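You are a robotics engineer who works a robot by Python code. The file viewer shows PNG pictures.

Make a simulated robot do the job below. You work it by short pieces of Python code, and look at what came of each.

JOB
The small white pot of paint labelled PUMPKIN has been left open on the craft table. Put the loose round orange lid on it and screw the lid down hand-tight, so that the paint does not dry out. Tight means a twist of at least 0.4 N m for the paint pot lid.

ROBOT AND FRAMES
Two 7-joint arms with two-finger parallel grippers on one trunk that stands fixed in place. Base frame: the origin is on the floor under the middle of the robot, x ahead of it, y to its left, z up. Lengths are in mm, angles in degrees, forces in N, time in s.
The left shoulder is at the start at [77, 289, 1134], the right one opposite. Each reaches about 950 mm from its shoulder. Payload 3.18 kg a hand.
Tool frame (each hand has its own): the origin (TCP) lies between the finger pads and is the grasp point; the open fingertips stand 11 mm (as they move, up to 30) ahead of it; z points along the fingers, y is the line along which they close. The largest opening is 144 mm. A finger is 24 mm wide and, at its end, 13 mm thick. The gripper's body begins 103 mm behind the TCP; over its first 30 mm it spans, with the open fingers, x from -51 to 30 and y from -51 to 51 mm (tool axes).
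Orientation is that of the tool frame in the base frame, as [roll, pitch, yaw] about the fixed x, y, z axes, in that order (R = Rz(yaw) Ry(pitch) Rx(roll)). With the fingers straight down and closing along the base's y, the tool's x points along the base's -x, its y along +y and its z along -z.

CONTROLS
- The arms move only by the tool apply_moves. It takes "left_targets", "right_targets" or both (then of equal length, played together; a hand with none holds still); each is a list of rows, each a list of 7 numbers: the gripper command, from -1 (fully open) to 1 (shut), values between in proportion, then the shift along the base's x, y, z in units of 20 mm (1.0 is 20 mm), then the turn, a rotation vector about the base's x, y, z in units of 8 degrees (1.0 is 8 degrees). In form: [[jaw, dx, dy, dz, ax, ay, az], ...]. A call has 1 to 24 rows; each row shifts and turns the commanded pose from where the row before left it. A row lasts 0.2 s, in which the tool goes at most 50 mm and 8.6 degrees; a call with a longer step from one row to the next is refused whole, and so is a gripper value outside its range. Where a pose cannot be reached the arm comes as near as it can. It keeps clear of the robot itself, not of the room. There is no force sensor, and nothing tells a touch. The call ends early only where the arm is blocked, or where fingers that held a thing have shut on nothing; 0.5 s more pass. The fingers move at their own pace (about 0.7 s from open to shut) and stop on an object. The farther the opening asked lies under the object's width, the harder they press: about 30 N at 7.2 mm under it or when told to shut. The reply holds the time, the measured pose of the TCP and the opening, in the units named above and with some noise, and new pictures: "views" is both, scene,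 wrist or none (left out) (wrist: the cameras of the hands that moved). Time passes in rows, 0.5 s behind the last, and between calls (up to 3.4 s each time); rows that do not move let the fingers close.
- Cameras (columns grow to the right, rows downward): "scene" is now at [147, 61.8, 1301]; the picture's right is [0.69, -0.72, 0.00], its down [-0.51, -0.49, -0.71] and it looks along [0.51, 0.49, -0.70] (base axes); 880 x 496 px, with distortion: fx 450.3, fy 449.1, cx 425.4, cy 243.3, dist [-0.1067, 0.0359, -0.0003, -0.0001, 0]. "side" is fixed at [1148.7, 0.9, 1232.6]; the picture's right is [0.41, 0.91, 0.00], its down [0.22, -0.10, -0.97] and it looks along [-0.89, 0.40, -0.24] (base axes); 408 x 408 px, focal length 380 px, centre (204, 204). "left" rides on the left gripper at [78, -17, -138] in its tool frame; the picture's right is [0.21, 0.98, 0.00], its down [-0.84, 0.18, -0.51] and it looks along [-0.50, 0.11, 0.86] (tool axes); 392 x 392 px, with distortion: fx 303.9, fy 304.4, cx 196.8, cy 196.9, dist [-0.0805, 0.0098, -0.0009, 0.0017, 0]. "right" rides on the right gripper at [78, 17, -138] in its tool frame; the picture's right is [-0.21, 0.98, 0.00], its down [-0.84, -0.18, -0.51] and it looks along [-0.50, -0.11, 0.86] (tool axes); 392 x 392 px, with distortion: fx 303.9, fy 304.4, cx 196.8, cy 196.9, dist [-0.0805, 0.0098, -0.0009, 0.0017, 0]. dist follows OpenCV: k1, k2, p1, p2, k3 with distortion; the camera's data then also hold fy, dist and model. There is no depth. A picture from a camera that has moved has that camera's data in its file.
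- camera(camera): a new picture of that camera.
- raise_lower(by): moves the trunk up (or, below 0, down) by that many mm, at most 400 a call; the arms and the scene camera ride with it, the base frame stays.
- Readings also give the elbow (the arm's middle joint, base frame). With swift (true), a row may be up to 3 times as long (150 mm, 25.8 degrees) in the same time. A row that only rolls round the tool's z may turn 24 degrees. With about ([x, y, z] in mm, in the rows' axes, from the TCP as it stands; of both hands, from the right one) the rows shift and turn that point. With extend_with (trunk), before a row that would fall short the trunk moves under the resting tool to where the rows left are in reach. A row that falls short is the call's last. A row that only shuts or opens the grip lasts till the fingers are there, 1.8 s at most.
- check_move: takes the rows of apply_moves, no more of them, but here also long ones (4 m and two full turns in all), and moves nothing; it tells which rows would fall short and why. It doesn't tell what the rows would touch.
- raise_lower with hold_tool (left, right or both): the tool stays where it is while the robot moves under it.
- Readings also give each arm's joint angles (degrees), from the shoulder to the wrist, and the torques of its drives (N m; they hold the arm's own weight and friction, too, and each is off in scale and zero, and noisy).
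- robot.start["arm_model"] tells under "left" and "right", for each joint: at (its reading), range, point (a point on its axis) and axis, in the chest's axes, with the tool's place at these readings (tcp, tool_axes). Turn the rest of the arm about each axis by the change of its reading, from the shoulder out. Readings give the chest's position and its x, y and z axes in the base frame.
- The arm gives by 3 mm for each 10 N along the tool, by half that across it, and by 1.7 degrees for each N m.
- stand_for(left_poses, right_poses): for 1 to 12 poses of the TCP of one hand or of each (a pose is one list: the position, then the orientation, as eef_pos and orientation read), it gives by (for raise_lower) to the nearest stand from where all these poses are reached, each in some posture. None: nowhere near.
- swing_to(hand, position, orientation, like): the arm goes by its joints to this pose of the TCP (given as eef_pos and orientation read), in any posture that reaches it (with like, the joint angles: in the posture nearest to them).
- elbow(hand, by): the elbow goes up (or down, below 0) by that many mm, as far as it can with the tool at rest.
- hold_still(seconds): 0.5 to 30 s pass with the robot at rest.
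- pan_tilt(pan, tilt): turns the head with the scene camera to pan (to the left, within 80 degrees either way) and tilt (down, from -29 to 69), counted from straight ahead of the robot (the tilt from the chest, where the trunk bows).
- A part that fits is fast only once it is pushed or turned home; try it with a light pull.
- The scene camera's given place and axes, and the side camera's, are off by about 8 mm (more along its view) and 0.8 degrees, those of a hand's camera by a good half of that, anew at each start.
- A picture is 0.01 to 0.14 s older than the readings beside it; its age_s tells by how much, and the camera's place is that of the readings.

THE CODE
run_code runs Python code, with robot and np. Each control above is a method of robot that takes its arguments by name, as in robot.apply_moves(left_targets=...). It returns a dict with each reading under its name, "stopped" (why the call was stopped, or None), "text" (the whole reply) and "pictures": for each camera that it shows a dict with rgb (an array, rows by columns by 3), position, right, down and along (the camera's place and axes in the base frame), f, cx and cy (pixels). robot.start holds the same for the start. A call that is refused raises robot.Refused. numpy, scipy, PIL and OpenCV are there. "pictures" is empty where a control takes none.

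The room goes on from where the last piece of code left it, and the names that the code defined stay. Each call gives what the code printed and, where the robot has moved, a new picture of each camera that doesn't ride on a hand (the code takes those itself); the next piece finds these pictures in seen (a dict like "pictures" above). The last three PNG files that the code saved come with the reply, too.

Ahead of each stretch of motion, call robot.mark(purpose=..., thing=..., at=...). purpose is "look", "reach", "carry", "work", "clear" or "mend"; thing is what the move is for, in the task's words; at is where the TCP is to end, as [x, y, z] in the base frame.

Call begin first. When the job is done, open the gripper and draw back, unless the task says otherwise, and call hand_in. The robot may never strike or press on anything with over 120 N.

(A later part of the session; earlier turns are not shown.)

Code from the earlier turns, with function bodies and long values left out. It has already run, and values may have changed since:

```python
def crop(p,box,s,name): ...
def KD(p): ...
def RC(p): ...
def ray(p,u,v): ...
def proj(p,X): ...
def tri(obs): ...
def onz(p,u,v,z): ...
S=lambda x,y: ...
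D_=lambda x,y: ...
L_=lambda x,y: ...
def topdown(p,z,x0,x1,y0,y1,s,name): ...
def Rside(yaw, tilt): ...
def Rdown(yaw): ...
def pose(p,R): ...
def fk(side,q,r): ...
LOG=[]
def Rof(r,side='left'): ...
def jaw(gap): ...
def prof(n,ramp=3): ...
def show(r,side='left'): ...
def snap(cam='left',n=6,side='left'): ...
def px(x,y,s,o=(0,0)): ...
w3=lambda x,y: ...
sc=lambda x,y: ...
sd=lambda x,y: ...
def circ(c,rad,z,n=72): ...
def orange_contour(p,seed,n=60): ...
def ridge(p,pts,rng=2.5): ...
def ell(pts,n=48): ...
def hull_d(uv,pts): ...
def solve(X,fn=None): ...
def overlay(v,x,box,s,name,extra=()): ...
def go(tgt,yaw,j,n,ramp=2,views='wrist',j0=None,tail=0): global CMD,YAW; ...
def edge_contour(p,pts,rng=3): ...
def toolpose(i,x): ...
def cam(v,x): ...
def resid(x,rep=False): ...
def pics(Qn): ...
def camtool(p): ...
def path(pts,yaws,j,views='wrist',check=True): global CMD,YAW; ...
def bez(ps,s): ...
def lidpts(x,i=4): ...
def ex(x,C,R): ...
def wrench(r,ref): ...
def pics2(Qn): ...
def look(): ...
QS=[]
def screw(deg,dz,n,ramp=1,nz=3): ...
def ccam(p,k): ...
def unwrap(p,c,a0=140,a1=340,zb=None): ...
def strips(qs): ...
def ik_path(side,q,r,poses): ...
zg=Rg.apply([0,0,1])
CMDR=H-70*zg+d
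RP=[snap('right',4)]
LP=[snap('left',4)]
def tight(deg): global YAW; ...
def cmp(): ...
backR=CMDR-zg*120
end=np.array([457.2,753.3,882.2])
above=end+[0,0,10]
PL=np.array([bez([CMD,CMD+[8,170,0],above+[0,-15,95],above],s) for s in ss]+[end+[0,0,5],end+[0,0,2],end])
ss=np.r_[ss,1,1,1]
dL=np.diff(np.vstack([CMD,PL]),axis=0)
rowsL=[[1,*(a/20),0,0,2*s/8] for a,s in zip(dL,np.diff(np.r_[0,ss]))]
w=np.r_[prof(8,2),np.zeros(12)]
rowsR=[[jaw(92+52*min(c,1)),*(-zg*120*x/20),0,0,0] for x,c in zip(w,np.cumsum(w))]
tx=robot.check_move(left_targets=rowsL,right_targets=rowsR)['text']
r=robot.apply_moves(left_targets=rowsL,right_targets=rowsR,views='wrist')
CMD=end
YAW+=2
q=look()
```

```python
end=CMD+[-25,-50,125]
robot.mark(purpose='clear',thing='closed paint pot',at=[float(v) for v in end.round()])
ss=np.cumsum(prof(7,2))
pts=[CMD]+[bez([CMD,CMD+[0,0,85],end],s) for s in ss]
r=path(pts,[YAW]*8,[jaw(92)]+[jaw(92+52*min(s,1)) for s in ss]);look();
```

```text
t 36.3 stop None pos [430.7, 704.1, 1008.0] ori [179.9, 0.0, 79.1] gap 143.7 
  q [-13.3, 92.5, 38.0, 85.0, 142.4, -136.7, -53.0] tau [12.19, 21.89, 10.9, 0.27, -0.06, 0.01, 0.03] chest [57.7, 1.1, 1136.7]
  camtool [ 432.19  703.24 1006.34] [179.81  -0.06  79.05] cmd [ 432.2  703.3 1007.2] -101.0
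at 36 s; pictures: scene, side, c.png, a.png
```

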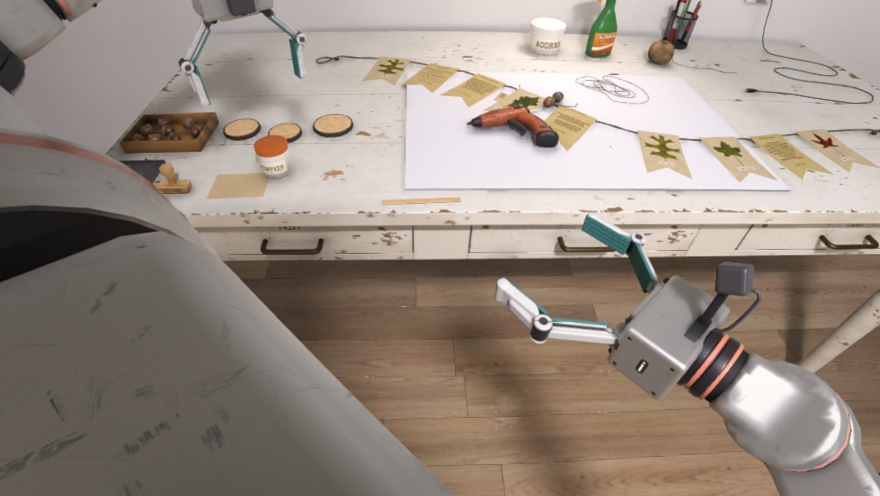

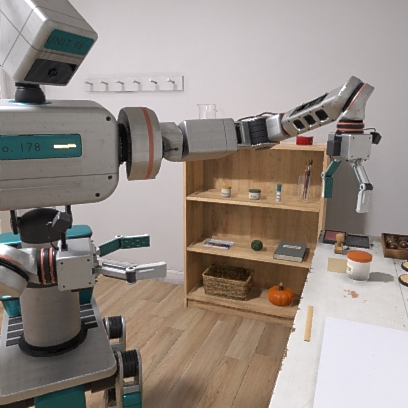

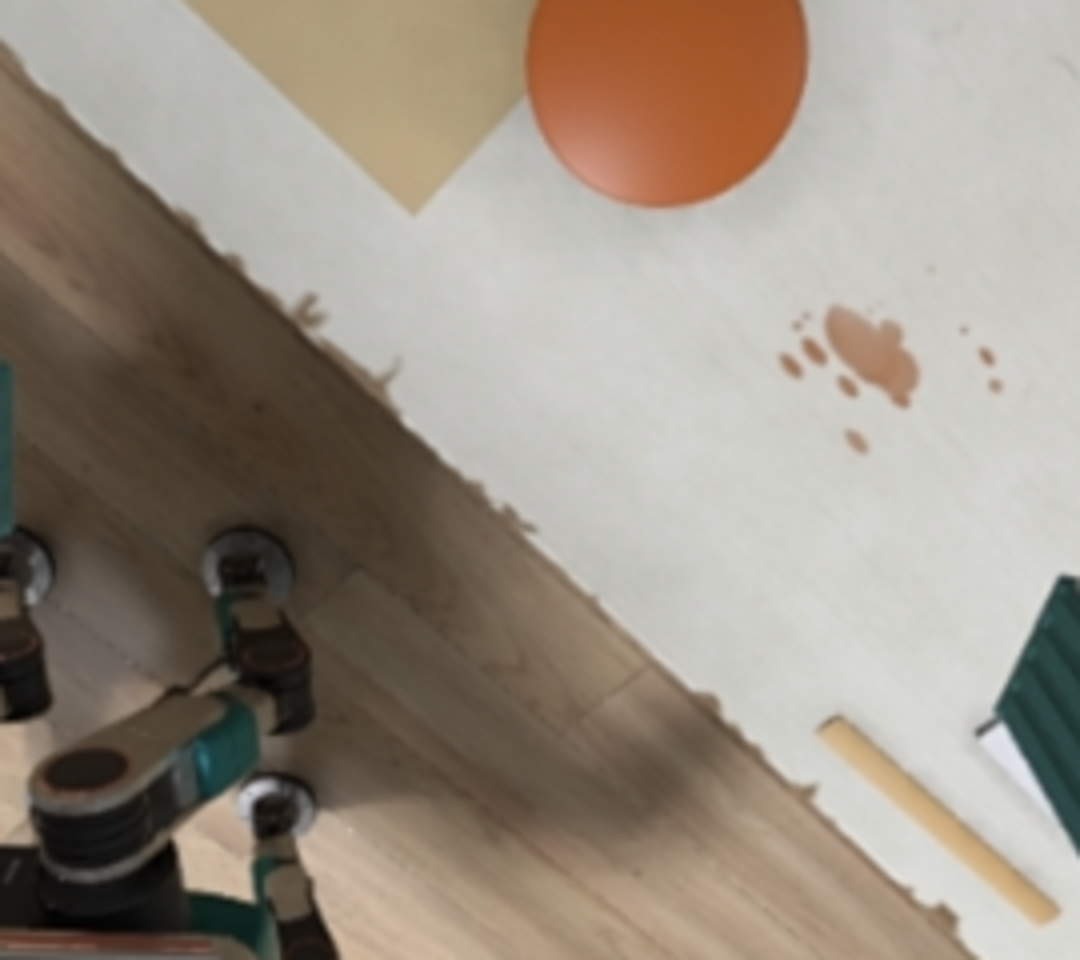

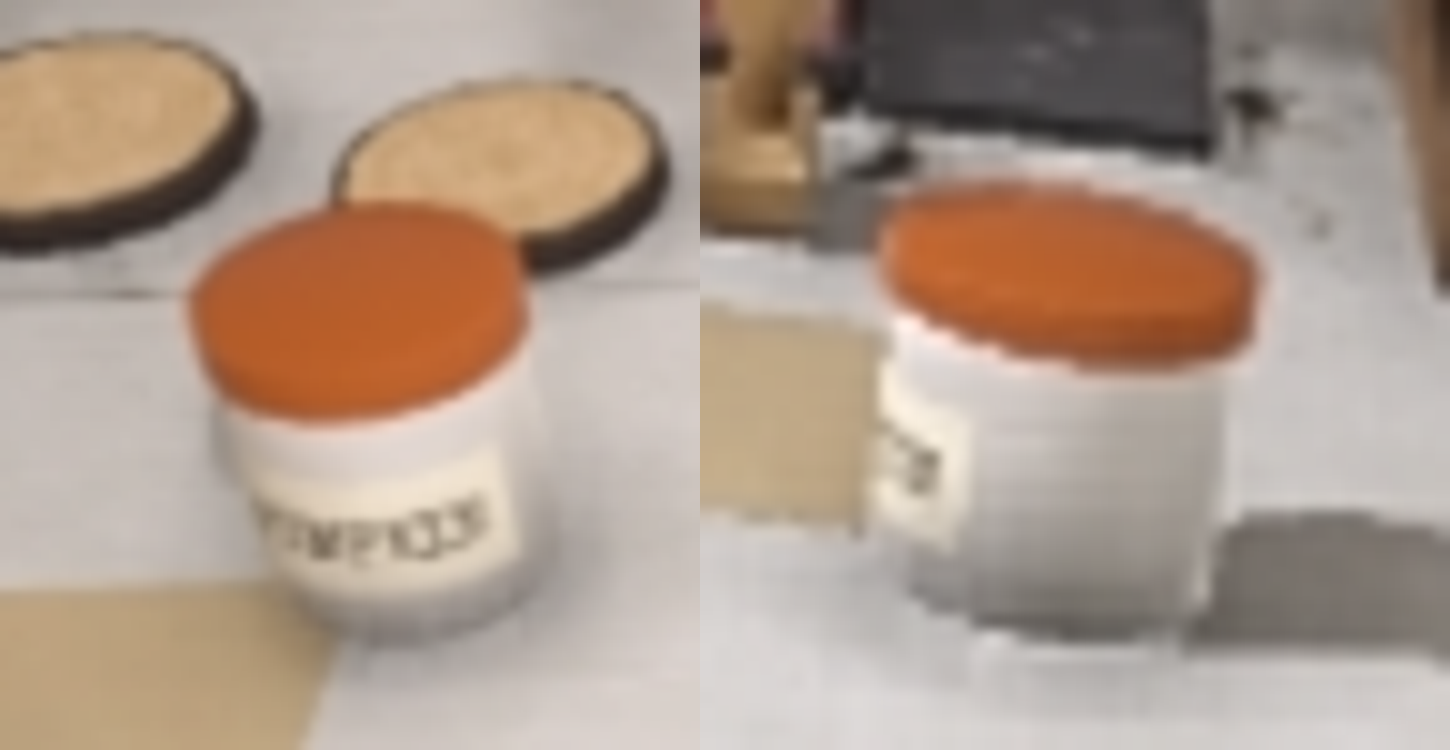

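Request:
hand_in()

```text
Handed in.
```

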